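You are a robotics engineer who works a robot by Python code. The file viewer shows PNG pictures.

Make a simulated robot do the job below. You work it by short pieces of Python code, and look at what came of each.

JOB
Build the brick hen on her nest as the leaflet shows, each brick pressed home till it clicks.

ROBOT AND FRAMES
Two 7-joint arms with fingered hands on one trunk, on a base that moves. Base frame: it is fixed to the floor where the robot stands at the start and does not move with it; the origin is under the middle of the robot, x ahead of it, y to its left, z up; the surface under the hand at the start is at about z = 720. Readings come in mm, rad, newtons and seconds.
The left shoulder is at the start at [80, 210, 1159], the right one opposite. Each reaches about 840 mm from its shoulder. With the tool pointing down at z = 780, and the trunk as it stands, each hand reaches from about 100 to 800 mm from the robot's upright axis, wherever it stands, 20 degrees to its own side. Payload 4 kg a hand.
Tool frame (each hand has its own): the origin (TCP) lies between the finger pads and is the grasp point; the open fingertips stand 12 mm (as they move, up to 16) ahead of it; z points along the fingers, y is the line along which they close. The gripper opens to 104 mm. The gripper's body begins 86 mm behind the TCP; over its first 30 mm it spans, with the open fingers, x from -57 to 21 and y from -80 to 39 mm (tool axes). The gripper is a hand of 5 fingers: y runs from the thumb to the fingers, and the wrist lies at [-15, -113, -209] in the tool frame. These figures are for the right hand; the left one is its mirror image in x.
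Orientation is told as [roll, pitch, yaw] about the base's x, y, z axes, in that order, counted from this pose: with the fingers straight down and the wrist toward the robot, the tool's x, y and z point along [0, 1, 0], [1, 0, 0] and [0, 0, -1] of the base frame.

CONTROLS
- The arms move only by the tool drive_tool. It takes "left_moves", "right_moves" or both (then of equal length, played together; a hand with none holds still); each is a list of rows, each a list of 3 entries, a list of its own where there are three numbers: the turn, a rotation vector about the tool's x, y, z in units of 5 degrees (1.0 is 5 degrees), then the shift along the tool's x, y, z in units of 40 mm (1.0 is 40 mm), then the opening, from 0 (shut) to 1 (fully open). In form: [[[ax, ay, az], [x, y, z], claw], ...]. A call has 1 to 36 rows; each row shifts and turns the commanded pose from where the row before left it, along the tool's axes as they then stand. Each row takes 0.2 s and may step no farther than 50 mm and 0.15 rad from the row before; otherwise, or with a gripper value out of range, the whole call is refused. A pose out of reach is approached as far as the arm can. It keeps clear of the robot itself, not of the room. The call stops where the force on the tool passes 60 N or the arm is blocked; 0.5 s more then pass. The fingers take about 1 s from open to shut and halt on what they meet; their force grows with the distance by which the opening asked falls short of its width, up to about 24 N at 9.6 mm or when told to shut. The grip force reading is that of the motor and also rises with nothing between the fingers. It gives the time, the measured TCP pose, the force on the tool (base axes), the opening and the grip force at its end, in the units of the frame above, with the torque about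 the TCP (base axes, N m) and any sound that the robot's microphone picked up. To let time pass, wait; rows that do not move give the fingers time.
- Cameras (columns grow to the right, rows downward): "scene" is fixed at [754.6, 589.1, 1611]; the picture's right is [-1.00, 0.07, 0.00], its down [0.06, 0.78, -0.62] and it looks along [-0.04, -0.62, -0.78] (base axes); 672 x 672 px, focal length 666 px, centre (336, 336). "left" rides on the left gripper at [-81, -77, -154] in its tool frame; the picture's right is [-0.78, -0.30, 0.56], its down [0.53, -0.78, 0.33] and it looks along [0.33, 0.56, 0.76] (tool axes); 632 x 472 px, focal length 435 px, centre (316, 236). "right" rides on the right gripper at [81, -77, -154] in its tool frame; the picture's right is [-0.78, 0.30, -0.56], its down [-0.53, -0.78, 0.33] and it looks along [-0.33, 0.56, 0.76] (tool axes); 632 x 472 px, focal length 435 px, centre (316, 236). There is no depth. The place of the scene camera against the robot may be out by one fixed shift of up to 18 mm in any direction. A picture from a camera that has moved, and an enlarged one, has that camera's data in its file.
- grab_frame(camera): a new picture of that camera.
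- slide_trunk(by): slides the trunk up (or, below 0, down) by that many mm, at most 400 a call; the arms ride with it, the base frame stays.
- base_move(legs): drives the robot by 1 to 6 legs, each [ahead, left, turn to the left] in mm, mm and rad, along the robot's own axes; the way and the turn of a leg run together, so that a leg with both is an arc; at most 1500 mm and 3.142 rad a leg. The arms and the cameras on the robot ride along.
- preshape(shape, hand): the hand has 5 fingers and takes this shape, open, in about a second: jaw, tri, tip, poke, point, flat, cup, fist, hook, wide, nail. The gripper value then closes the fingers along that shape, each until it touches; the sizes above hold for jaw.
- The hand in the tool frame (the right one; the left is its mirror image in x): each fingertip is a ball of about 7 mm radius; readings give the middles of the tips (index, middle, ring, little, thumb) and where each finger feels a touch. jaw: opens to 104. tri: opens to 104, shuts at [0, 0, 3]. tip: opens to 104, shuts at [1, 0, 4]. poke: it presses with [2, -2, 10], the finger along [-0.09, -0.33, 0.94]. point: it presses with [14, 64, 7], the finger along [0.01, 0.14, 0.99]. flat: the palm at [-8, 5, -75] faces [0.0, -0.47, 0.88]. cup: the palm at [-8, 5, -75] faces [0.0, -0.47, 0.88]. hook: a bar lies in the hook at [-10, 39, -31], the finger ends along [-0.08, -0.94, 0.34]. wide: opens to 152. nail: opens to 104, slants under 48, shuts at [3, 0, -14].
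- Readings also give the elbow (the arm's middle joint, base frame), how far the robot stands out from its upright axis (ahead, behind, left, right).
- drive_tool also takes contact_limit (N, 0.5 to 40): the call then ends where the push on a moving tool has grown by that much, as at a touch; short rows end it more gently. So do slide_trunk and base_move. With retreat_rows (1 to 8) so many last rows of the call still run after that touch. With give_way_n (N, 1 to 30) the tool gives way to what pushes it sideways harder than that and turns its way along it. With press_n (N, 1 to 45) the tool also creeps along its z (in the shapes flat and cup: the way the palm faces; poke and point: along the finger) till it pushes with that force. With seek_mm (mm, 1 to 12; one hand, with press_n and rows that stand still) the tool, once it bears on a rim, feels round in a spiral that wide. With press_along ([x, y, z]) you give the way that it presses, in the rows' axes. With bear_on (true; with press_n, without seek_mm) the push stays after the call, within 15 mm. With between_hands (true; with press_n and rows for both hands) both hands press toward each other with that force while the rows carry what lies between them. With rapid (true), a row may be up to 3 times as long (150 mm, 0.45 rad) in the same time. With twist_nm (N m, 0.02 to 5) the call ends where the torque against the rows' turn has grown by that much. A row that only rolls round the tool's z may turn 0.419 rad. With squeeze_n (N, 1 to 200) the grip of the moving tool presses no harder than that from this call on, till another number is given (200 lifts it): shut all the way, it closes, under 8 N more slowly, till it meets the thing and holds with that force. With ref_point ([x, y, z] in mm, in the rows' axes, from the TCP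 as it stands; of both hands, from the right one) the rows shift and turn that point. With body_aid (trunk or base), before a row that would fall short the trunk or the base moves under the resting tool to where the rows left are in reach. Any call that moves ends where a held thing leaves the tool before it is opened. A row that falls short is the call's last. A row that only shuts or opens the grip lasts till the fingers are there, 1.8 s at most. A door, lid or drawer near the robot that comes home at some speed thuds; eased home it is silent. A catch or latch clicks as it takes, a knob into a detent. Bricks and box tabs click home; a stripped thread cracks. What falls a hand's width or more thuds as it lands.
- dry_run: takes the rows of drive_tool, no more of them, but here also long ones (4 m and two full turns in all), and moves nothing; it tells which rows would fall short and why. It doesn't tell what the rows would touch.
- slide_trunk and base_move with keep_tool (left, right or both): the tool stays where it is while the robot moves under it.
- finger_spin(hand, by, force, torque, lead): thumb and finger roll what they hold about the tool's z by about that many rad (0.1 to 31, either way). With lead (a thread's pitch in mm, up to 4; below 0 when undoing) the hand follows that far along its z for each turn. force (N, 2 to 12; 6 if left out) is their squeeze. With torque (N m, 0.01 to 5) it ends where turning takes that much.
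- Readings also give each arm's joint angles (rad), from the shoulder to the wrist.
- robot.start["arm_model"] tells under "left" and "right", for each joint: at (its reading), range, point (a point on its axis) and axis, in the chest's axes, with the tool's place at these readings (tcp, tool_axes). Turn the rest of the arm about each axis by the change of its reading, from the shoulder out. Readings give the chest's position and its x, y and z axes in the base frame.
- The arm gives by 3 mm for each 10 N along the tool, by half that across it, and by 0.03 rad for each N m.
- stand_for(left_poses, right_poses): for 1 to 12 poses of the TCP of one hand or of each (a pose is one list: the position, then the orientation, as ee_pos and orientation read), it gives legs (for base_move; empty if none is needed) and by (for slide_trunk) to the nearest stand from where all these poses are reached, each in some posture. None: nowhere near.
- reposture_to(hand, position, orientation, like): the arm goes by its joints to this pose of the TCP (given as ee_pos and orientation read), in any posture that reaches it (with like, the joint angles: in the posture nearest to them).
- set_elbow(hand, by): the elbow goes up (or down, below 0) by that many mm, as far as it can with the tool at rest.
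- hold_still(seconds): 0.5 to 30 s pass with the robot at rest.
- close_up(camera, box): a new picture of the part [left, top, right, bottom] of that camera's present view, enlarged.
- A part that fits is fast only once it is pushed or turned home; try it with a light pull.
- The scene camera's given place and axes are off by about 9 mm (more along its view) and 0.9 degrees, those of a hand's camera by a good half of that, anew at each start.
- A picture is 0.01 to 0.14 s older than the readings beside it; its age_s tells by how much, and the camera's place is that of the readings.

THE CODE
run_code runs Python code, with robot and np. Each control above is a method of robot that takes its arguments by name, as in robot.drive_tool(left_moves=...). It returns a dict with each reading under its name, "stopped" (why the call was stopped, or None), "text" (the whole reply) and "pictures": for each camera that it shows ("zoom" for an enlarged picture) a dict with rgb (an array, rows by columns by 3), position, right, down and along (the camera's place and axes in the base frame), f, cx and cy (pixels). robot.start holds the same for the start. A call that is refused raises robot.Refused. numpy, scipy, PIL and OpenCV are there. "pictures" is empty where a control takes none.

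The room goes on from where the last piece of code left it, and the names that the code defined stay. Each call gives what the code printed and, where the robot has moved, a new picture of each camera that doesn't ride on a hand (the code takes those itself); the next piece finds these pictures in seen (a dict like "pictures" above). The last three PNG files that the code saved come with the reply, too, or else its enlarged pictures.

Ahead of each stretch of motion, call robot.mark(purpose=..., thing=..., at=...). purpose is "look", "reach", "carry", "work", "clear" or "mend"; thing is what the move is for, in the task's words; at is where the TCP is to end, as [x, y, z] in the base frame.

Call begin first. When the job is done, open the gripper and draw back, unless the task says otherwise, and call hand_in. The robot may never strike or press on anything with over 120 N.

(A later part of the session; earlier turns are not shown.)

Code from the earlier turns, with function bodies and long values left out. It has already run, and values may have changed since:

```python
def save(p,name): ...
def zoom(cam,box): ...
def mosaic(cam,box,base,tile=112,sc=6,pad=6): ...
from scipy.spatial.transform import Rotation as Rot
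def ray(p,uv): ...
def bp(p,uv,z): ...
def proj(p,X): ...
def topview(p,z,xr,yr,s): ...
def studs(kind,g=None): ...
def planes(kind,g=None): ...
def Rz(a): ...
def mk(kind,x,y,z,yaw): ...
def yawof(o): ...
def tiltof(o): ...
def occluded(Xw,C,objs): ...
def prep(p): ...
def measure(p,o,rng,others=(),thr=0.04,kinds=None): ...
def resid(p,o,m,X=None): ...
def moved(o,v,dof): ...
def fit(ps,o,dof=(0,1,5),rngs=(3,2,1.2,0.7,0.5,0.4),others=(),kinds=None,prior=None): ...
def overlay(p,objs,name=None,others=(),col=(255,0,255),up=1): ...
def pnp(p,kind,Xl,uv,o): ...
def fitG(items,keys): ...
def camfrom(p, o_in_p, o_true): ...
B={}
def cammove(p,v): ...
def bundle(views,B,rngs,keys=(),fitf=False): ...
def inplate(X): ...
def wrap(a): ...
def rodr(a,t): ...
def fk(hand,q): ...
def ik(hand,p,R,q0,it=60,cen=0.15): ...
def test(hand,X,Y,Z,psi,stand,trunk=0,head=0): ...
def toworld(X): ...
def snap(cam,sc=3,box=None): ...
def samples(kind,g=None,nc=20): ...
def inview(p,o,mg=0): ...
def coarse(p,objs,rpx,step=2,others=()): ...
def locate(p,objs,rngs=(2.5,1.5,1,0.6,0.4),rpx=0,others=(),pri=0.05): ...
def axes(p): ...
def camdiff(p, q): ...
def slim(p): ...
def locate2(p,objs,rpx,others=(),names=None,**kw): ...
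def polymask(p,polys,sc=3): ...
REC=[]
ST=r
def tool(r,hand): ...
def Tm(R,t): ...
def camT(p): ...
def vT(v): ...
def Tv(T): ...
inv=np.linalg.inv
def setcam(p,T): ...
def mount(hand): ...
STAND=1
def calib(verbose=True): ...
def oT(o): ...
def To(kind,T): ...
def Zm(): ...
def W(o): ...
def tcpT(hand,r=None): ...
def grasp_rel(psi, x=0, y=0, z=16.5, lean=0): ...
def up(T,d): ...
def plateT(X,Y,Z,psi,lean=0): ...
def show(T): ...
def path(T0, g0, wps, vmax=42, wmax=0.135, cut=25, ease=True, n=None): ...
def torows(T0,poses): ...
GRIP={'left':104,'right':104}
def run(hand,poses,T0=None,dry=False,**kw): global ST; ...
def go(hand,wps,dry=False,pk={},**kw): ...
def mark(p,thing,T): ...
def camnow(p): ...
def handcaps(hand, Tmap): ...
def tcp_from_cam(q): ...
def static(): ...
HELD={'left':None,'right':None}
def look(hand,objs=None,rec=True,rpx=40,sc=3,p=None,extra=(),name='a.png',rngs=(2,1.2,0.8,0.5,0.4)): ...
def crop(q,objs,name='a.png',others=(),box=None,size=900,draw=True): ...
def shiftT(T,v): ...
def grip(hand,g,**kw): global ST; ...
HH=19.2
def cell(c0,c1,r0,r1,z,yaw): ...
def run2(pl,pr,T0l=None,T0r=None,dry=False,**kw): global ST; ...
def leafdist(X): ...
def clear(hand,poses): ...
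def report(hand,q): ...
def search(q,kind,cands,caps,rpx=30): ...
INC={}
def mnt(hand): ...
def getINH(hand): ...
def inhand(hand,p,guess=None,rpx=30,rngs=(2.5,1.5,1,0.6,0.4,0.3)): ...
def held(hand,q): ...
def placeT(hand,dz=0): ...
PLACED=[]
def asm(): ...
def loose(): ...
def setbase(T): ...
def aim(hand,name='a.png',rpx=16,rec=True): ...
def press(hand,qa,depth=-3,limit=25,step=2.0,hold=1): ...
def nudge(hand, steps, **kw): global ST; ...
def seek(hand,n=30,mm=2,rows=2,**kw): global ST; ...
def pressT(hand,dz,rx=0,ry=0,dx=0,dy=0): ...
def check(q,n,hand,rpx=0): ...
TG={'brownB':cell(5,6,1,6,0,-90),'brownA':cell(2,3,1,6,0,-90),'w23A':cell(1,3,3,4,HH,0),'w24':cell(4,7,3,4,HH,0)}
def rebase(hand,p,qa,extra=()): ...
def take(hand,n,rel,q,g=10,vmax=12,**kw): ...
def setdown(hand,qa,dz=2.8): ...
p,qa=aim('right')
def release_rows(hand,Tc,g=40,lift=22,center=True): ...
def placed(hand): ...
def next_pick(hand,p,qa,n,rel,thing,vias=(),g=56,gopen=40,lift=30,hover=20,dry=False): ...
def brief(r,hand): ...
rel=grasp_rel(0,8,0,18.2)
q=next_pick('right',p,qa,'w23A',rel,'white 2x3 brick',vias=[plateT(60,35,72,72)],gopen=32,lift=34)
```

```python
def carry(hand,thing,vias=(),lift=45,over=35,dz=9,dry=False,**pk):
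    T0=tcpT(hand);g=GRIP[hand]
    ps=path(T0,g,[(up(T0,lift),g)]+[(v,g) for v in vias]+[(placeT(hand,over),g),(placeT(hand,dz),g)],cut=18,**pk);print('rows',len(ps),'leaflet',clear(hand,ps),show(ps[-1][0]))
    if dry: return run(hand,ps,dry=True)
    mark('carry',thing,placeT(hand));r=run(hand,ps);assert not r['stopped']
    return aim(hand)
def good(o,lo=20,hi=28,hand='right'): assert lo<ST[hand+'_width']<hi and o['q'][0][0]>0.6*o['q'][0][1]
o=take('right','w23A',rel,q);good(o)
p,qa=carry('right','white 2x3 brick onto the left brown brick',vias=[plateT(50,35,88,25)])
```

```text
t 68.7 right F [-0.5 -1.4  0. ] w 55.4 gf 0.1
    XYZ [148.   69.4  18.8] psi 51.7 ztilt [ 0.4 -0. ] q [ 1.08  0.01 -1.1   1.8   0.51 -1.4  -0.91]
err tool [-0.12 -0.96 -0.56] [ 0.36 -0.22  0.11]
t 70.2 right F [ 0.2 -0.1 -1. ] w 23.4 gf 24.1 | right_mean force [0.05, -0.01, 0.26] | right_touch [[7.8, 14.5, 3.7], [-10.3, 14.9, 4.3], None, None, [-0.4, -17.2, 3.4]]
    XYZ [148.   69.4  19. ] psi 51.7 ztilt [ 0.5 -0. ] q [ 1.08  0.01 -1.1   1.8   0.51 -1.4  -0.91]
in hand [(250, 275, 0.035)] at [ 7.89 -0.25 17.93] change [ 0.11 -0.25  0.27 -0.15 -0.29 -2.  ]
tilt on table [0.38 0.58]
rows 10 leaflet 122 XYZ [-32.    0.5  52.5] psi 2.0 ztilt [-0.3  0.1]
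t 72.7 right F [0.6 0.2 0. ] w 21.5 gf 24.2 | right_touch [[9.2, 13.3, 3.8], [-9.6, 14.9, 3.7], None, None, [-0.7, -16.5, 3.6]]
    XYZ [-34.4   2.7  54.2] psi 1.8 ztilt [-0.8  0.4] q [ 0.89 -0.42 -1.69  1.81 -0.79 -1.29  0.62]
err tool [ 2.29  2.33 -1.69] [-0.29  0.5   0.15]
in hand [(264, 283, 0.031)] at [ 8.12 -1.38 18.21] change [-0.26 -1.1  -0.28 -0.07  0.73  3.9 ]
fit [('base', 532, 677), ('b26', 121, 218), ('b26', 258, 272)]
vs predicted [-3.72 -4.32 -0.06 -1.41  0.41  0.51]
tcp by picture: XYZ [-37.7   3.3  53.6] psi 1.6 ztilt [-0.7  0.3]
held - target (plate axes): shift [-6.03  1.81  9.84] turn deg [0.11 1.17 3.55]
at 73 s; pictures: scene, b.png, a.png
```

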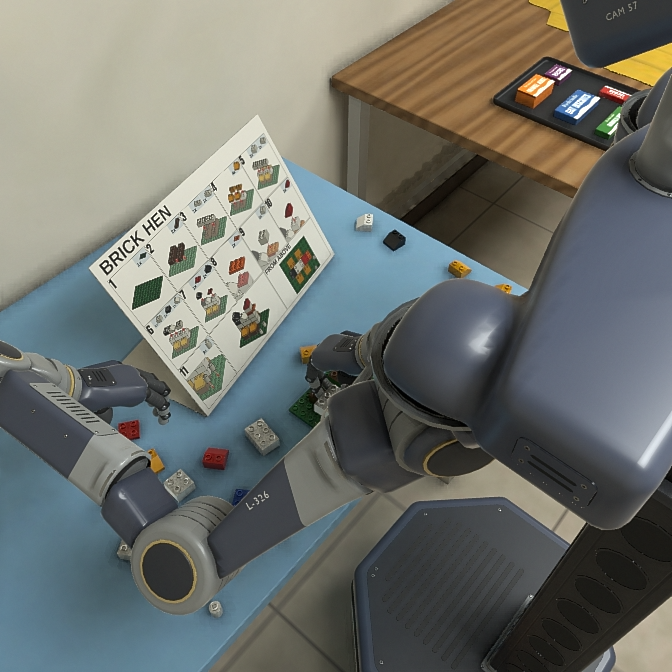

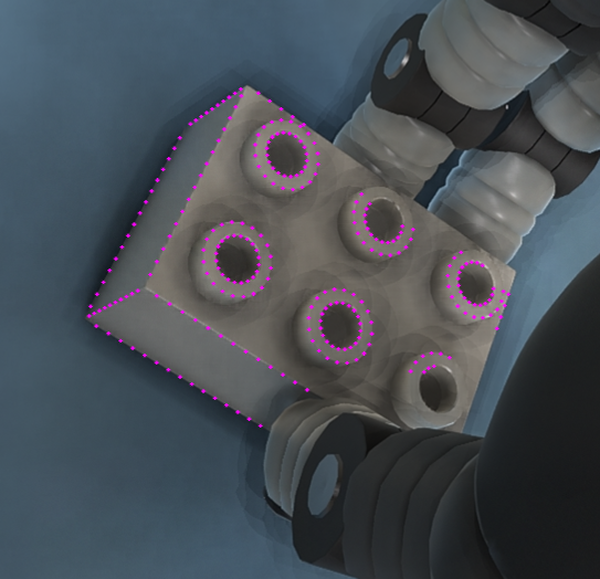

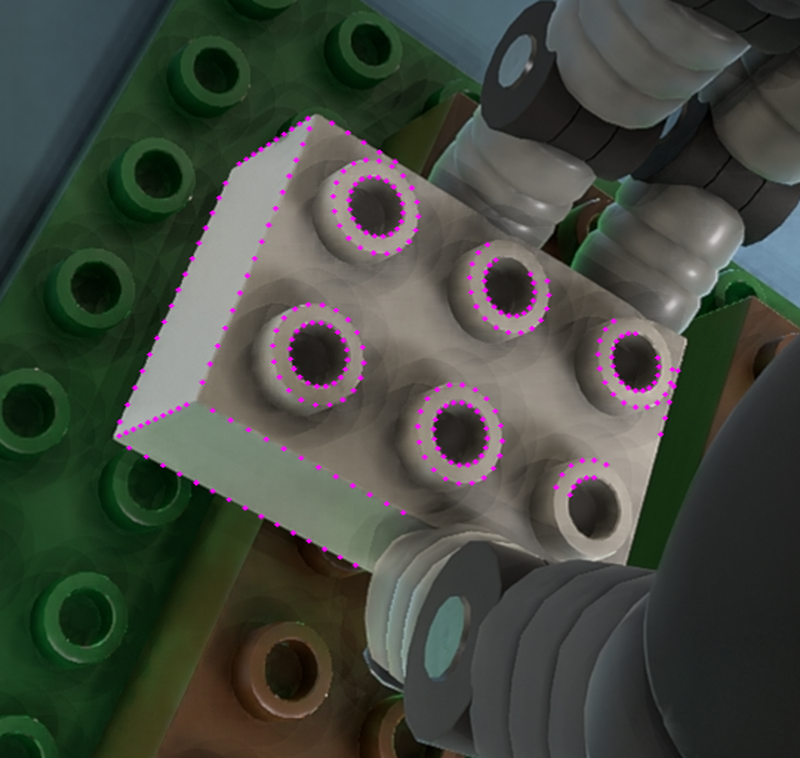

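```python
r=setdown('right',qa)
p,qa=aim('right')
```

```text
t 74.4 right F [ 0.4 -1.5  3.4] w 21.5 gf 23.8 | right_touch [[10.0, 13.8, 4.0], [-8.7, 15.0, 3.6], None, None, [0.0, -17.0, 2.5]]
    XYZ [-28.8  -1.   47.1] psi -1.4 ztilt [0.5 0.5] q [ 0.87 -0.43 -1.68  1.79 -0.85 -1.3   0.69]
err tool [-3.28 -1.88 -0.41] [-0.28 -0.02 -0.48]
in hand [(255, 282, 0.038)] at [ 8.31 -1.29 17.97] change [-0.21  0.06  0.2   0.11  0.04 -0.42]
fit [('base', 594, 748), ('b26', 126, 202), ('b26', 248, 284)]
vs predicted [-3.12 -2.62 -0.22 -0.43  0.37  0.4 ]
tcp by picture: XYZ [-32.    0.7  47.4] psi -1.6 ztilt [0.6 0.5]
held - target (plate axes): shift [-0.14 -0.22  3.65] turn deg [ 0.36 -0.08 -0.09]
at 74 s; pictures: scene, a.png
```

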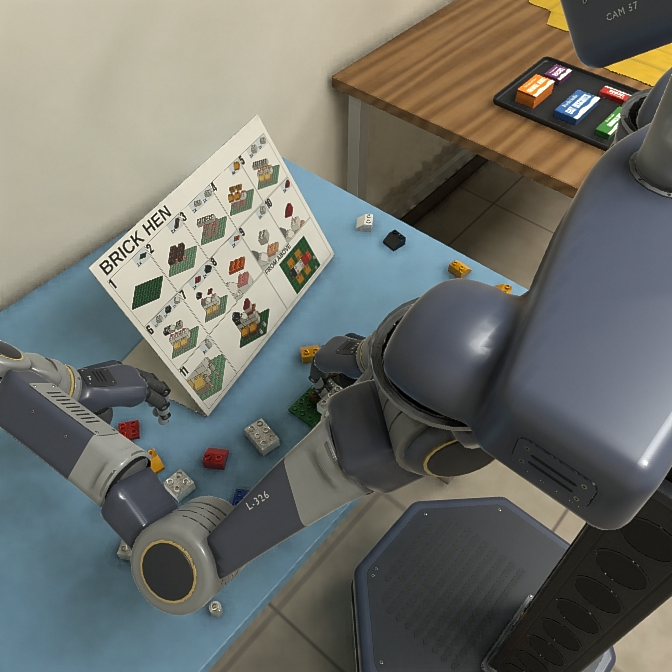

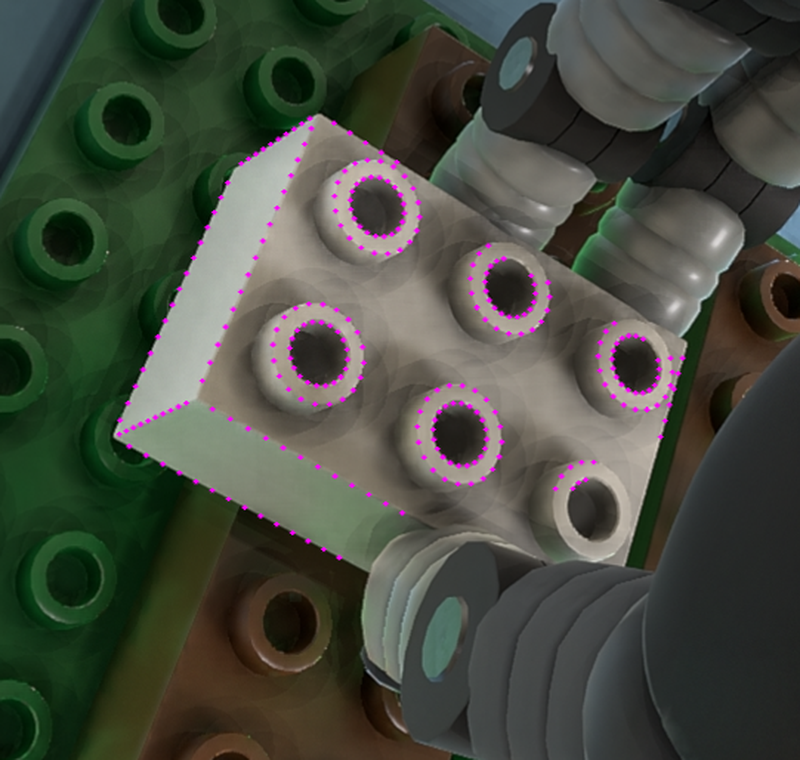

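```python
def push(hand,thing,limit=24,n=None):
    mark('work','press the %s home'%thing,placeT(hand))
    n=n or int(np.ceil((limit/1.7+6)/3.0))
    r=nudge(hand,[(0,0,-3.0)]*n+[(0,0,0)],contact_limit=limit)
    return aim(hand)
p,qa=push('right','white 2x3 brick',24)
```

```text
t 76.3 right F [ 2.  -0.4  3.9] w 22.3 gf 24.3 STOP: stopped in row 7 (right hand): the force on the tool changed by as much as was asked; the commanded pose now l | right_touch [[10.0, 14.4, 3.9], [-10.3, 14.3, 2.6], None, None, [-1.4, -18.2, 3.0]] | heard click
    XYZ [-27.4  -0.7  42.4] psi -1.5 ztilt [0.3 0.7] q [ 0.87 -0.42 -1.66  1.78 -0.85 -1.28  0.7 ]
force plate axes [-1.05  1.75  3.9 ]
in hand [(255, 279, 0.035)] at [ 8.19 -2.06 17.24] change [ 0.1  -0.84  0.71 -0.66  0.19 -0.07]
fit [('base', 560, 731), ('b26', 98, 192), ('b26', 239, 285)]
vs predicted [-3.64 -3.24 -1.28 -0.2   0.75 -0.13]
tcp by picture: XYZ [-32.    1.4  43.2] psi -1.5 ztilt [0.4 0.7]
held - target (plate axes): shift [-0.16 -0.17  0.28] turn deg [-0.03  0.32 -0.08]
at 76 s; pictures: scene, a.png
```

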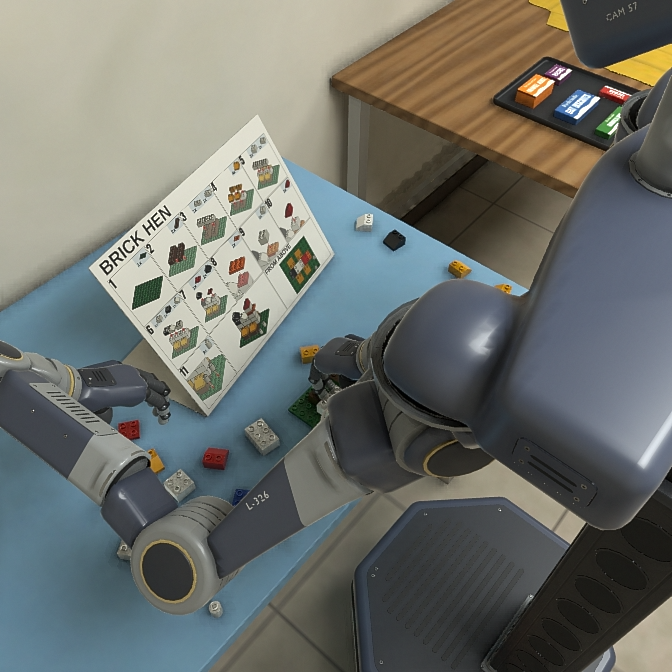

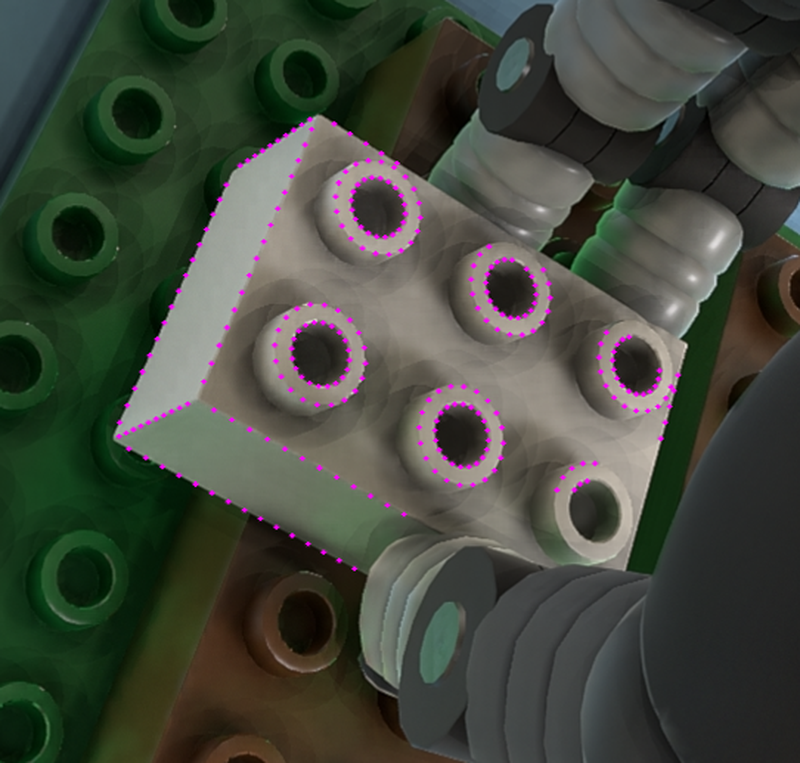

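```python
def rebase(hand,p,qa,extra=()):
    try:
        _,ql=look(hand,objs=loose(),p=p,extra=extra,rpx=20,rec=False);ok=sum(x[1] for x in ql['q'])>350 and abs(camdiff(camnow(p),ql)).max()<3
    except Exception as e_: ok=False
    if ok: REC.append(dict(cam=hand,nom=slim(p),fit=slim(ql),stand=STAND));calib(False)
    else: ql=camnow(p)
    T=camT(ql)@inv(camT(qa))@oT(B['base']);print('plate moved',ok,Tv(inv(oT(B['base']))@T)*[1,1,1,.191,.191,.191]);T0=oT(B['base']);setbase(T)
    return setcam(qa,oT(B['base'])@inv(T0)@camT(qa))
def next_pick(hand,p,qa,n,rel,thing,vias=(),g=56,gopen=42,lift=30,hover=20,dry=False,reb=True,**pk):
    global QA
    if reb: qa=rebase(hand,p,qa,extra=[held(hand,qa)])
    QA=qa
    Tc=Zm()@tcp_from_cam(qa);rel_,T1,T2=release_rows(hand,Tc,gopen,lift);Tg=W(B[n])@rel
    ps=rel_+path(T1,gopen,[(T2,gopen)]+[(v,g) for v in vias]+[(up(Tg,hover+25),g),(up(Tg,hover),g)],cut=18,**pk)
    print('rows',len(ps),'leaflet',clear(hand,ps),show(Tg))
    if dry: return run(hand,ps,T0=Tc,dry=True)
    placed(hand);mark('reach',thing,Tg);r=run(hand,ps,T0=Tc);assert not r['stopped']
    p,q=look(hand,objs=loose());crop(q,[B[n]],others=handcaps(hand,tcp_from_cam(q)),size=500);return q
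rel=grasp_rel(0,0,0,18.0)
next_pick('right',p,qa,'w24',rel,'white 2x4 brick',vias=[plateT(70,-14,85,-35)],dry=True)
```

```text
fit [('b23', 371, 385), ('slope', 28, 32), ('slope', 6, 55), ('slope', 5, 47)]
vs predicted [-0.13 -1.41  0.06 -0.32 -0.91 -0.41]
tcp by picture: XYZ [-28.6   1.4  43. ] psi -1.4 ztilt [0.1 0.5]
plate moved True [ 3.23 -0.14 -0.39 -0.2   0.21  0.14]
rows 15 leaflet 144 XYZ [146.5 -34.2  18. ] psi -60.5 ztilt [ 0. -0.]
15 every row is in reach
right fingertips at the last pose, as now bent (base frame): [[578.0, -112.0, 752.0], [560.0, -107.0, 754.0], [549.0, -83.0, 823.0], [538.0, -78.0, 828.0], [576.0, -70.0, 754.0]]
at 76 s; pictures: scene
```

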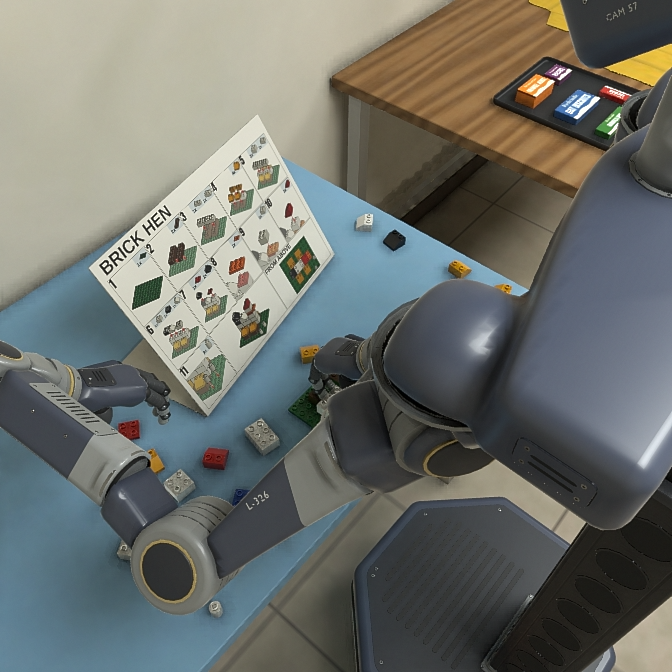

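```python
q=next_pick('right',p,QA,'w24',rel,'white 2x4 brick',vias=[plateT(70,-14,85,-35)],reb=False)
o=take('right','w24',rel,q);good(o)
p,qa=carry('right','white 2x4 brick onto the right brown brick',vias=[plateT(75,-14,85,-25)],over=36,dz=10)
```

```text
rows 15 leaflet 144 XYZ [146.5 -34.2  18. ] psi -60.5 ztilt [ 0. -0.]
t 80.9 right F [ 0.9 -0.7 -0.3] w 55.7 gf 0.0
    XYZ [147.9 -38.5  35.9] psi -61.0 ztilt [ 0.  -0.6] q [ 0.65 -0.46 -1.2   1.95 -1.07 -1.65  1.36]
err tool [-4.43 -0.82  2.07] [ 0.29 -0.52  0.51]
fit [('b24', 396, 430), ('p23', 79, 304), ('slope', 101, 133)]
vs predicted [-0.78  0.47 -0.2   0.15  0.07  0.01]
tcp by picture: XYZ [147.3 -37.6  36.3] psi -61.0 ztilt [ 0.1 -0.6]
t 82.1 right F [-0.4  0.1  0.3] w 55.7 gf 0.1
    XYZ [147.4 -33.1  18.6] psi -60.3 ztilt [-0.2 -0.4] q [ 0.63 -0.46 -1.16  1.9  -1.05 -1.59  1.4 ]
err tool [ 0.47  1.31 -0.6 ] [ 0.34 -0.24 -0.17]
t 83.6 right F [0.  0.  0.4] w 21.1 gf 24.4 | right_mean force [0.04, -0.04, 0.52] | right_touch [[8.4, 15.6, 4.4], [-10.0, 14.4, 4.3], None, None, [-0.4, -16.2, 2.8]]
    XYZ [147.4 -33.4  18.7] psi -60.3 ztilt [-0.2 -0.4] q [ 0.62 -0.46 -1.15  1.9  -1.05 -1.59  1.4 ]
in hand [(239, 287, 0.043)] at [-0.49 -1.08 18.48] change [ 0.49 -1.08 -0.48 -0.07  0.11  0.07]
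tilt on table [-0.02 -0.31]
rows 11 leaflet 164 XYZ [15.5  1.1 54.1] psi -0.1 ztilt [0.1 0.1]
t 86.3 right F [-2.1 -2.4  6.6] w 21.0 gf 24.5 | right_touch [[8.3, 13.6, 3.5], [-9.5, 15.6, 4.5], None, None, [-1.7, -17.0, 2.9]]
    XYZ [15.2  2.  55.4] psi -0.0 ztilt [-0.1  0.7] q [ 0.53 -0.18 -1.4   1.94 -0.63 -1.41  0.72]
err tool [ 0.31  0.9  -1.25] [-0.66  0.22 -0.04]
in hand [(126, 294, 0.158)] at [ 0.96 -1.89 16.96] change [-1.44 -0.81  1.48 -1.04  6.84 -0.16]
fit [('base', 819, 922), ('b26', 265, 300), ('b26', 377, 440), ('b23', 335, 374)]
vs predicted [-0.27 -1.29  1.31 -0.48  0.97 -0.5 ]
tcp by picture: XYZ [15.   3.6 55.8] psi -0.2 ztilt [0.  0.8]
held - target (plate axes): shift [-1.98  1.92 13.2 ] turn deg [-0.31  6.95 -0.23]
at 86 s; pictures: scene, b.png, a.png
```

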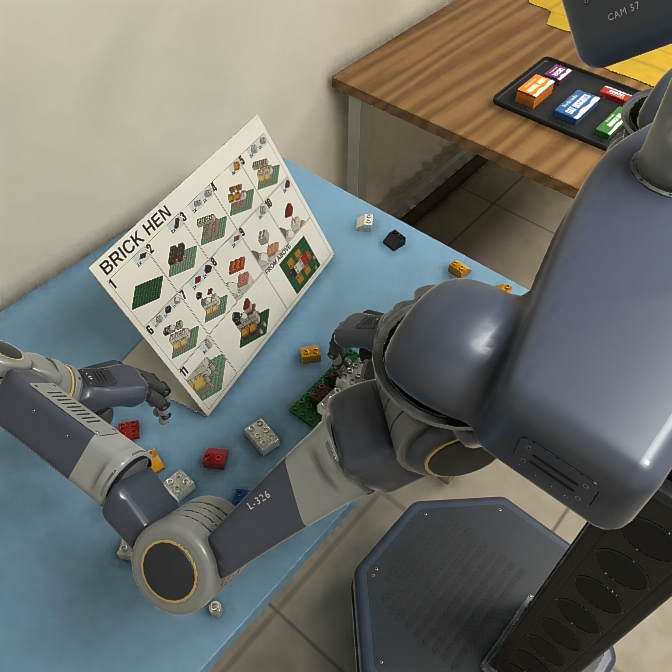

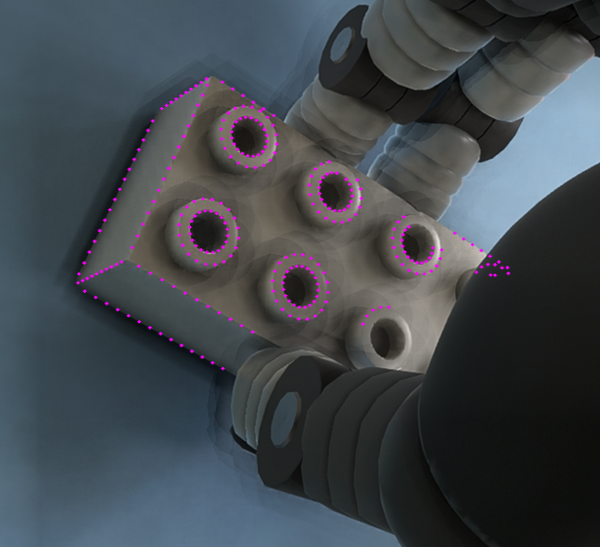

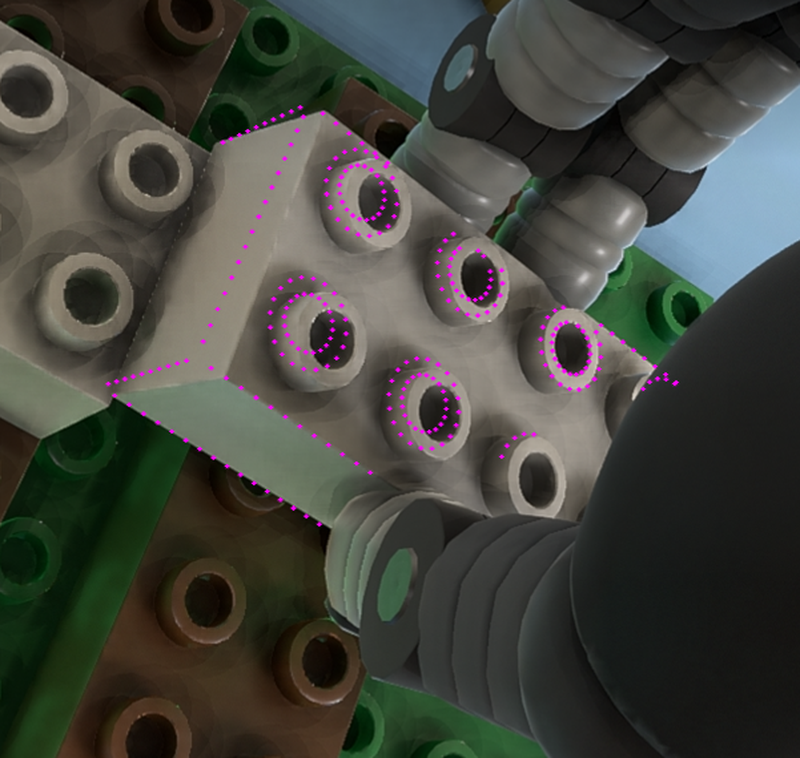

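```python
def refit(hand,p,perturbs):
    g0=getINH(hand);best=None
    import io,contextlib
    for v in perturbs:
        D=Tm(Rot.from_rotvec(np.radians(v)).as_matrix(),[0,0,0]);c=Tm(np.eye(3),[0,0,3.5])
        with contextlib.redirect_stdout(io.StringIO()): q,o,caps=inhand(hand,p,guess=c@D@inv(c)@g0,rpx=16)
        s=o['q'][0][0]/o['q'][0][1]
        if best is None or s>best[0]: best=(s,INC[hand].copy(),v,o['q'])
    INC[hand]=best[1];print(best[2:],getINH(hand)[:3,3])
refit('right',p,[(0,a,0) for a in (-3,3,6,9)])
report('right',qa);crop(qa,[held('right',qa)],others=handcaps('right',tcp_from_cam(qa))+asm(),size=700)
print(show(placeT('right')))
```

```text
((0, 6, 0), [(257, 292, 0.04)]) [ 1.64 -1.37 17.44]
held - target (plate axes): shift [-2.66  2.45 12.73] turn deg [ 0.28 12.69  2.94]
XYZ [13.8  1.2 43. ] psi -3.0 ztilt [12.6  0.2]
at 86 s; pictures: a.png
```

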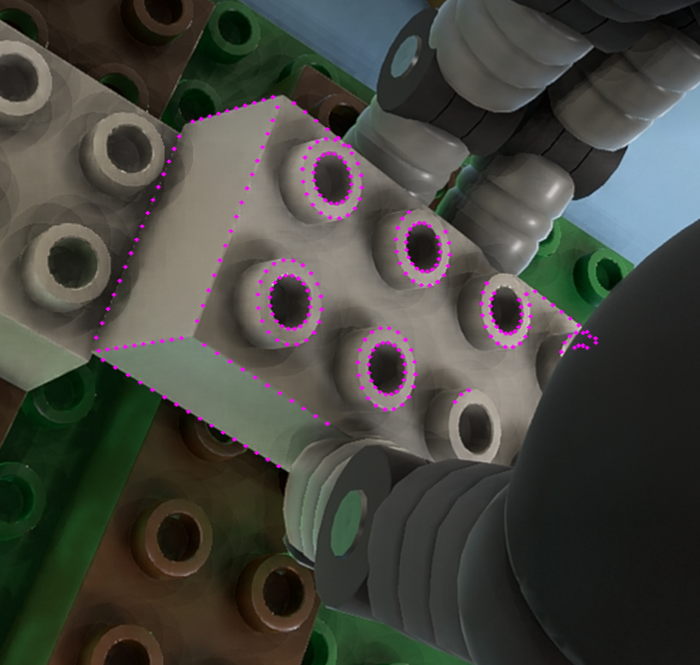

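```python
Tc=Zm()@tcp_from_cam(qa);g=GRIP['right'];Rp=W(B['base'])[:3,:3]
def offs(T,v): T=T.copy();T[:3,3]+=W(B['base'])[:3,:3]@np.array(v,float);return T
mark('mend','white 2x4 brick off its neighbour\'s edge',placeT('right',10))
ps=[(offs(Tc,[0,0,4]),g),(offs(Tc,[4,-1,5.5]),g)]+path(offs(Tc,[4,-1,5.5]),g,[(pressT('right',13,0,2,3.5,0),g),(pressT('right',7.5,0,1.5,3,0),g)],vmax=4,wmax=0.05,cut=2)
r=run('right',ps,T0=Tc)
p,qa=aim('right')
```

```text
t 88.3 right F [-0.5 -0.4  3.1] w 20.8 gf 24.1 | right_touch [[8.6, 14.2, 3.9], [-8.6, 15.4, 3.5], None, None, [0.2, -17.2, 2.9]]
    XYZ [15.6 -2.5 50.4] psi -2.8 ztilt [11.5 -0.2] q [ 0.92 -0.29 -1.81  1.81 -0.88 -1.51  0.68]
err tool [ 1.45 -3.75 -0.13] [ 0.41 -0.37 -0.23]
in hand [(254, 282, 0.032)] at [ 0.57 -1.39 18.13] change [ 1.15 -0.08 -0.43  0.11 -9.06 -2.17]
fit [('base', 838, 912), ('b26', 279, 304), ('b26', 385, 423), ('b23', 372, 390)]
vs predicted [ 0.45 -1.75  1.29 -0.8   0.94  0.47]
tcp by picture: XYZ [17.3 -0.4 50.1] psi -2.9 ztilt [11.6 -0.2]
held - target (plate axes): shift [ 4.29 -1.8   6.57] turn deg [-0.31 -7.98 -2.05]
at 88 s; pictures: scene, a.png
```

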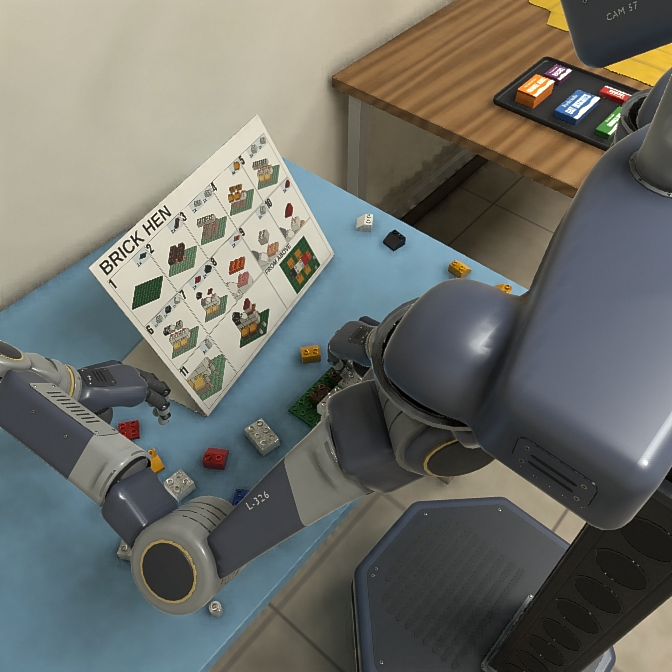

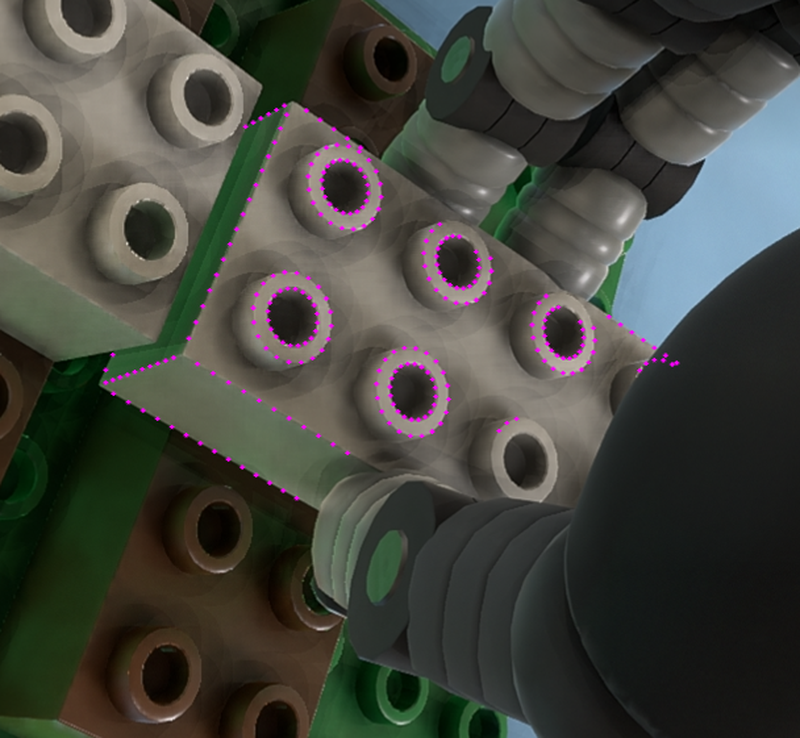

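```python
Tc=Zm()@tcp_from_cam(qa)
ps=path(Tc,g,[(pressT('right',8.5,0,-4,3.2,-0.8),g),(pressT('right',7.5,0,0,1.6,0),g)],vmax=4,wmax=0.05,cut=2)
r=run('right',ps,T0=Tc)
p,qa=aim('right')
```

```text
t 90.2 right F [ 0.3 -0.3 -0.5] w 20.7 gf 24.2 | right_touch [[8.3, 14.4, 4.3], [-7.7, 14.4, 3.6], None, None, [0.3, -16.7, 3.7]]
    XYZ [15.3 -0.  50. ] psi -1.0 ztilt [3.6 0.4] q [ 0.7  -0.08 -1.67  1.9  -0.62 -1.52  0.82]
err tool [ 1.75 -1.32  1.19] [-0.05  0.1   0.11]
in hand [(253, 285, 0.034)] at [ 0.45 -1.36 18.28] change [ 0.08  0.02 -0.16  0.31 -1.37 -0.57]
fit [('base', 813, 958), ('b26', 261, 291), ('b26', 387, 430), ('b23', 368, 390)]
vs predicted [-0.96 -1.77  1.23 -0.53  0.74 -0.28]
tcp by picture: XYZ [16.1  1.7 49.8] psi -1.2 ztilt [3.6 0.3]
held - target (plate axes): shift [0.74 0.44 5.88] turn deg [ 0.27 -1.33 -0.86]
at 90 s; pictures: scene, a.png
```

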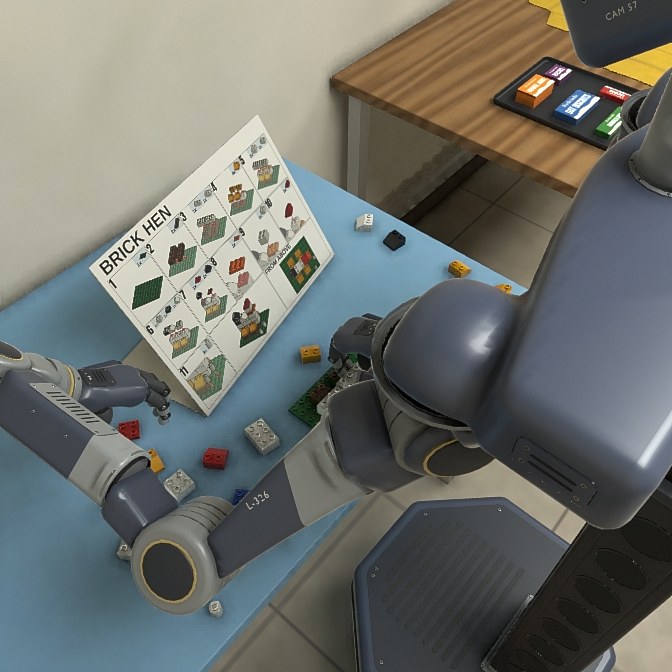

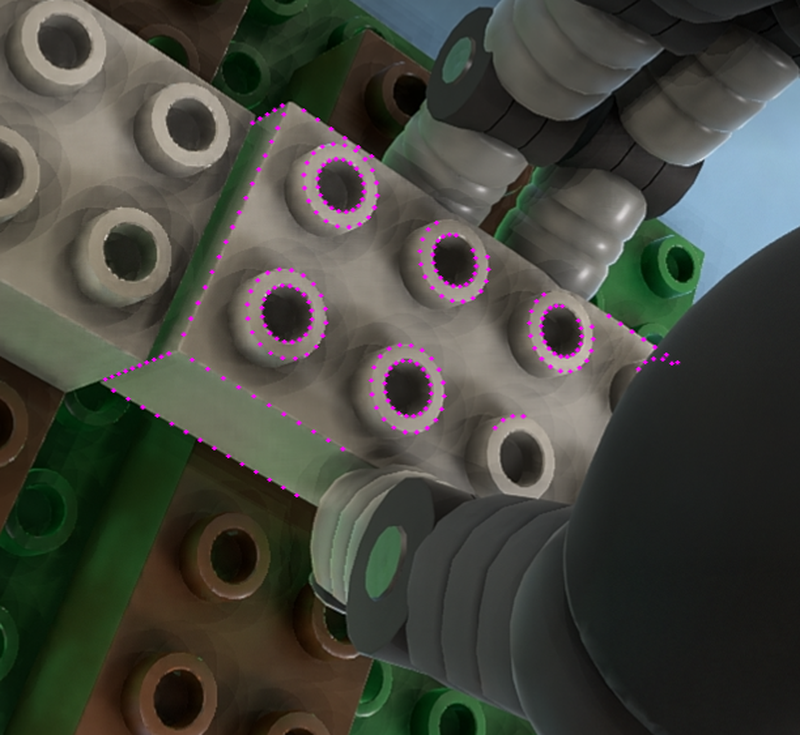

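```python
def err(hand,q):
    e=inv(oT(B['base']))@oT(held(hand,q));t=TG[HELD[hand]];return e[:3,3]-t[:3,3],np.degrees(Rot.from_matrix(e[:3,:3]@t[:3,:3].T).as_rotvec())
def seat(hand,qa,thing,limit=24):
    mark('carry',thing,placeT(hand))
    setdown(hand,qa);p,qa=aim(hand);s,t=err(hand,qa)
    if np.hypot(*s[:2])<0.55 and s[2]<4.15 and abs(t).max()<1.8: p,qa=push(hand,thing,limit)
    else: print('NOT PRESSED')
    return p,qa
p,qa=seat('right',qa,'white 2x4 brick')
```

```text
t 91.3 right F [-0.7  0.2  4.2] w 20.8 gf 24.1 | right_touch [[9.1, 14.8, 3.9], [-8.4, 14.4, 4.6], None, None, [0.2, -16.1, 2.5]]
    XYZ [17.2 -0.2 48. ] psi -0.2 ztilt [2.1 0.3] q [ 0.68  0.08 -1.76  1.92 -0.5  -1.57  0.95]
err tool [-1.58 -1.51 -1.19] [-0.22  0.17 -0.12]
in hand [(258, 287, 0.038)] at [ 0.56 -1.49 18.  ] change [-0.1  -0.13  0.24 -0.22  0.09 -0.23]
fit [('base', 754, 919), ('b26', 247, 280), ('b26', 383, 428), ('b23', 373, 390)]
vs predicted [-0.72 -0.43  1.4  -0.35  1.01  0.35]
tcp by picture: XYZ [16.8  0.7 48. ] psi -0.4 ztilt [2.3 0.4]
held - target (plate axes): shift [ 1.   -0.67  4.35] turn deg [ 0.02  0.04 -0.27]
NOT PRESSED
at 91 s; pictures: scene, a.png
```

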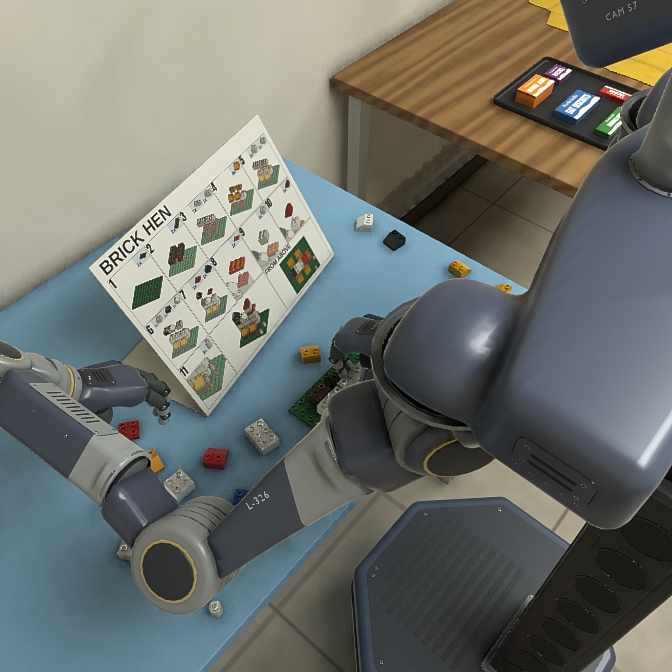

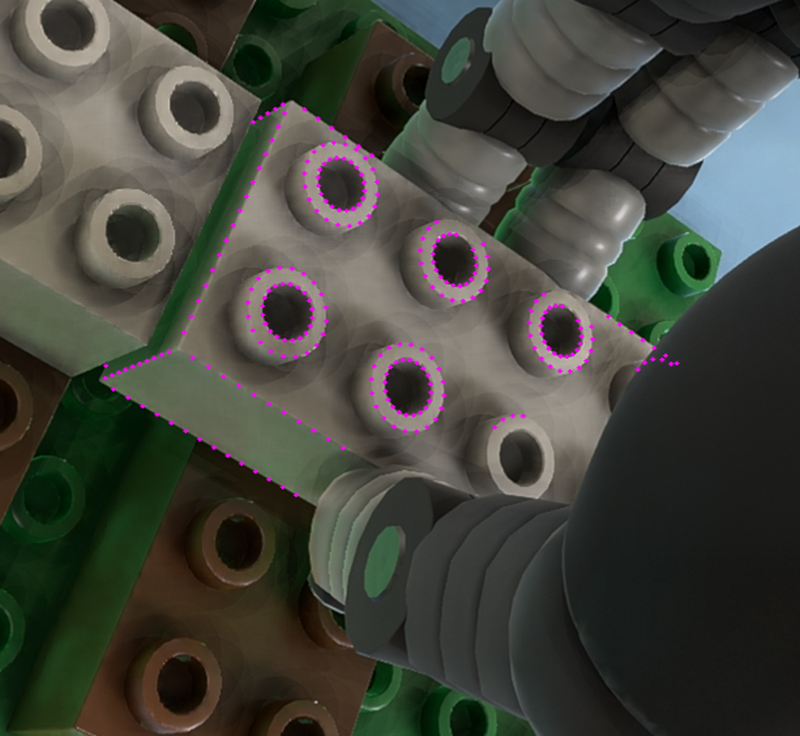

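```python
def centred(hand,qa):
    s,t=err(hand,qa);return np.hypot(*s[:2])<0.55 and s[2]<4.15 and abs(t).max()<1.8
def slidein(hand,qa):
    s,t=err(hand,qa);F=max(0,ST[hand+'_ft_force'][2]);u=F/2.2+0.1;d=-s[:2]*1.1
    nudge(hand,[(0,0,u),(d[0],d[1],0),(0,0,-1.3)]);return aim(hand)
p,qa=slidein('right',qa)
if centred('right',qa): p,qa=push('right','white 2x4 brick',24)
```

```text
t 92.3 right F [-0.7  0.1  1.8] w 20.8 gf 24.9 | right_touch [[8.8, 13.9, 4.3], [-8.4, 14.5, 4.2], None, None, [-0.5, -16.8, 3.3]]
    XYZ [15.2 -0.5 47.5] psi -0.1 ztilt [2.3 0.3] q [ 0.67  0.06 -1.74  1.91 -0.51 -1.56  0.94]
force plate axes [ 0.39 -0.59  1.8 ]
in hand [(256, 286, 0.031)] at [ 0.4  -1.38 18.21] change [ 0.19  0.08 -0.2   0.11 -0.23  0.16]
fit [('base', 750, 903), ('b26', 240, 270), ('b26', 384, 428), ('b23', 347, 366)]
vs predicted [-0.1  -0.57  0.64 -1.02  1.21  0.18]
tcp by picture: XYZ [15.6  1.1 47.6] psi -0.4 ztilt [2.4 0.4]
held - target (plate axes): shift [-0.04 -0.16  3.74] turn deg [ 0.15 -0.25 -0.11]
t 94.1 right F [ 0.1 -0.4  4.1] w 21.3 gf 23.9 STOP: stopped in row 7 (right hand): the force on the tool changed by as much as was asked; the commanded pose now l | right_touch [[8.7, 13.9, 3.6], [-8.3, 13.7, 3.6], None, None, [-0.6, -16.6, 3.9]] | heard click
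    XYZ [16.7  1.  42.3] psi -0.3 ztilt [2.1 0.4] q [ 0.68  0.1  -1.76  1.9  -0.48 -1.56  0.98]
force plate axes [0.23 0.34 4.1 ]
in hand [(248, 292, 0.036)] at [-0.1  -1.61 17.69] change [ 0.48 -0.23  0.46 -0.4  -0.1   0.62]
fit [('base', 745, 880), ('b26', 238, 268), ('b26', 386, 426), ('b23', 369, 390)]
vs predicted [-2.12 -1.48  0.93 -1.07  1.23  1.24]
tcp by picture: XYZ [15.3  1.4 43.4] psi -0.8 ztilt [2.2 0.5]
held - target (plate axes): shift [ 0.05 -0.1   0.07] turn deg [-0.13 -0.09  0.03]
at 94 s; pictures: scene, a.png
```

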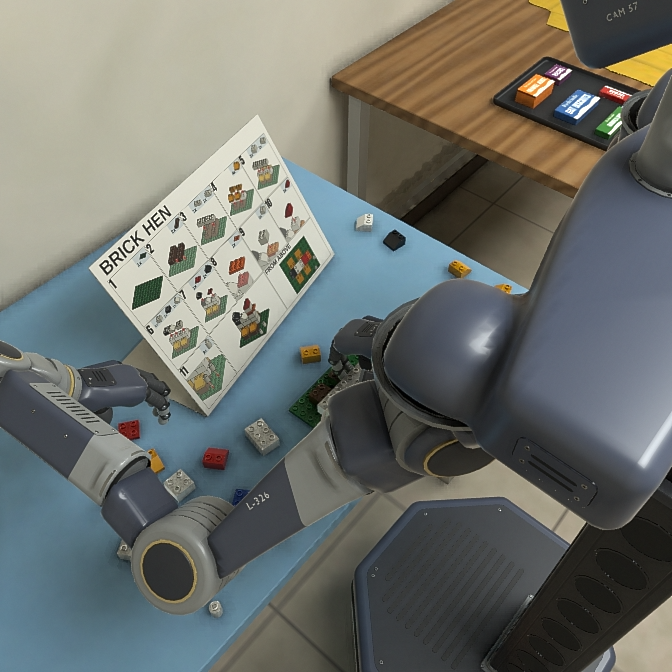

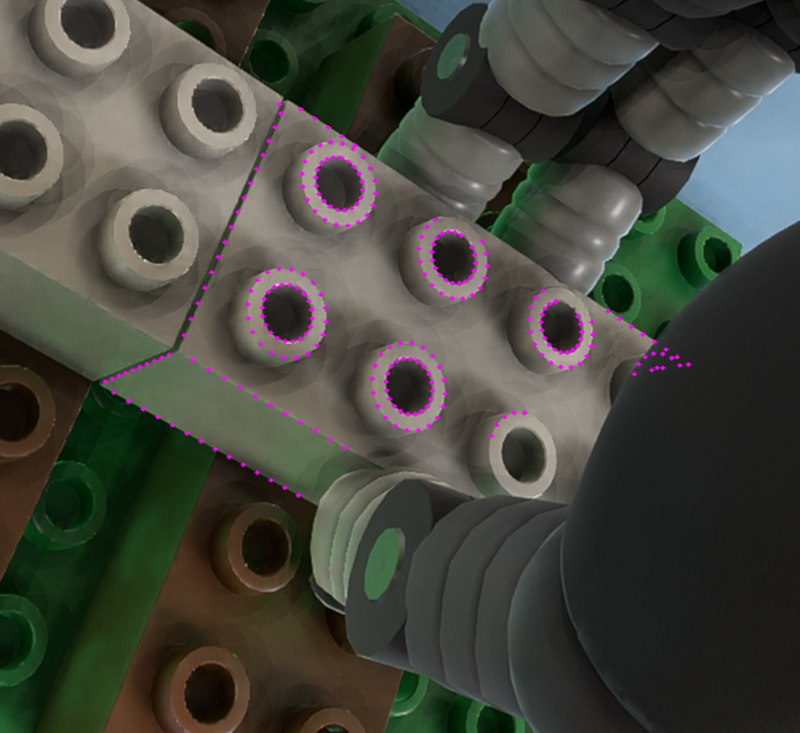

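```python
qa=rebase('right',p,qa,extra=[held('right',qa)])
def slope_rel(psi,lam=25,xc=0,zc=12.6):
    # grip across the side faces; hand leans by lam toward the slope's low edge; finger-ball line passes through (xc,zc)
    T=grasp_rel(psi,0,0,0,-lam if psi==0 else lam);T[:3,3]=np.array([xc,0,zc])-T[:3,:3]@[0,0,3.9];return T
TG.update(yelA=cell(5,6,1,2,HH,90),yelC=cell(2,3,1,2,HH,90),yelB=cell(2,3,5,6,HH,-90),yelD=cell(5,6,5,6,HH,-90))
def dryseq(hand,Ts):
    T=tcpT(hand);ps=[]
    for Tn in Ts:
        a=Rot.from_matrix(T[:3,:3].T@Tn[:3,:3]).magnitude();assert a<3.0,a
        ps.append((Tn,30));T=Tn
    print('\n'.join(l for l in robot.dry_run(**{hand+'_moves':torows(tcpT(hand),ps)})['text'].split('\n') if 'fingertips' not in l))
def pk_(n,rel): return W(B[n])@rel
def pl__(n,rel): return W(B['base'])@TG[n]@rel
seq=[]
for n,ps_ in (('yelA',0),('yelC',0),('yelB',180)):
    rel=slope_rel(ps_);a,b_=pk_(n,rel),pl__(n,rel);print(n,show(a),'|',show(b_));seq+=[up(a,50),a,up(a,70),up(b_,40),b_,up(b_,40)]
dryseq('right',[up(tcpT('right'),40)]+seq)
rel=slope_rel(0);a,b_=pk_('yelD',rel),pl__('yelD',rel);print(show(a),'|',show(b_))
dryseq('left',[up(a,50),a,up(a,70),up(b_,40),b_,up(b_,40)])
```

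```text
fit [('b23', 201, 220), ('slope', 97, 109), ('slope', 18, 216), ('slope', 15, 201)]
vs predicted [-0.76 -0.04  0.76  0.01 -0.48 -0.36]
tcp by picture: XYZ [16.   0.9 43.5] psi -0.4 ztilt [2.  0.4]
plate moved False [ 1.21 -0.78  1.24 -0.06  0.11  0.37]
yelA XYZ [ 28.9 109.8  16.1] psi 49.2 ztilt [-15.8 -18.3] | XYZ [16.  33.6 41.8] psi 90.0 ztilt [ -0.  -24.2]
yelC XYZ [350.9 -74.4  16.1] psi 102.4 ztilt [  5.2 -23.6] | XYZ [-32.   33.6  41.8] psi 90.0 ztilt [ -0.  -24.2]
yelB XYZ [361.3  15.3  16.1] psi 170.2 ztilt [-23.9   4.1] | XYZ [-32.  -33.6  41.8] psi 90.0 ztilt [ 0.  24.2]
every row is in reach
XYZ [-285.5  159.4   16.1] psi -105.1 ztilt [ 6.3 23.4] | XYZ [ 16.  -33.6  41.8] psi -90.0 ztilt [-0.  24.2]
left hand would fall short: row 4, 6 (row 4: the arm would meet the other arm; short by 13.0 mm and 0.0 rad; the last pose is in reach with the trunk moved by 50.0 mm; with body_aid the robot looks for a place from which the rows are in reach)
at 94 s; pictures: scene
```

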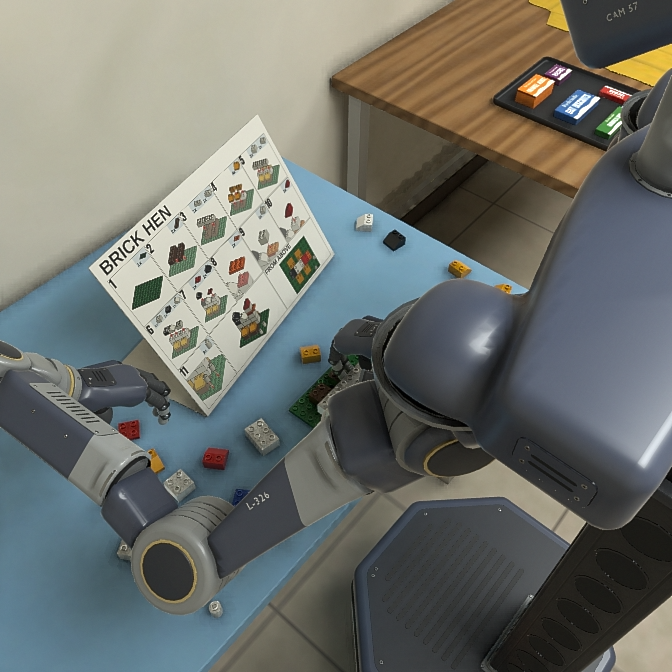

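```python
rel=slope_rel(0)
q=next_pick('right',p,qa,'yelA',rel,'first yellow slope',vias=[plateT(24,65,88,25,-12)],reb=False,hover=18)
```

```text
rows 14 leaflet 44 XYZ [ 28.9 109.8  16.1] psi 49.2 ztilt [-15.8 -18.3]
t 98.9 right F [0.  0.2 1.4] w 54.5 gf 0.1 | right hand out of reach, approached as far as the arm can row 12 (row 12: joint 1 at its end (1 is at the shoulder); short by 15.0 mm and 0.122 rad)
    XYZ [25.3 89.7 71. ] psi 39.6 ztilt [-14.2 -12.9] q [ 1.85 -0.79 -1.55  1.69 -0.09 -1.61 -0.97]
err tool [ 31.54 -10.42 -25.94] [-2.8  -5.37  9.28]
fit [('b23', 338, 354), ('p22', 37, 87), ('b22', 44, 53), ('b22', 33, 39), ('slope', 161, 184), ('slope', 23, 29), ('slope', 154, 204)]
vs predicted [-0.68 -0.6  -0.47 -0.34  0.34  0.04]
tcp by picture: XYZ [25.3 89.6 70.5] psi 39.6 ztilt [-14.3 -12.9]
at 99 s; pictures: scene, a.png
```

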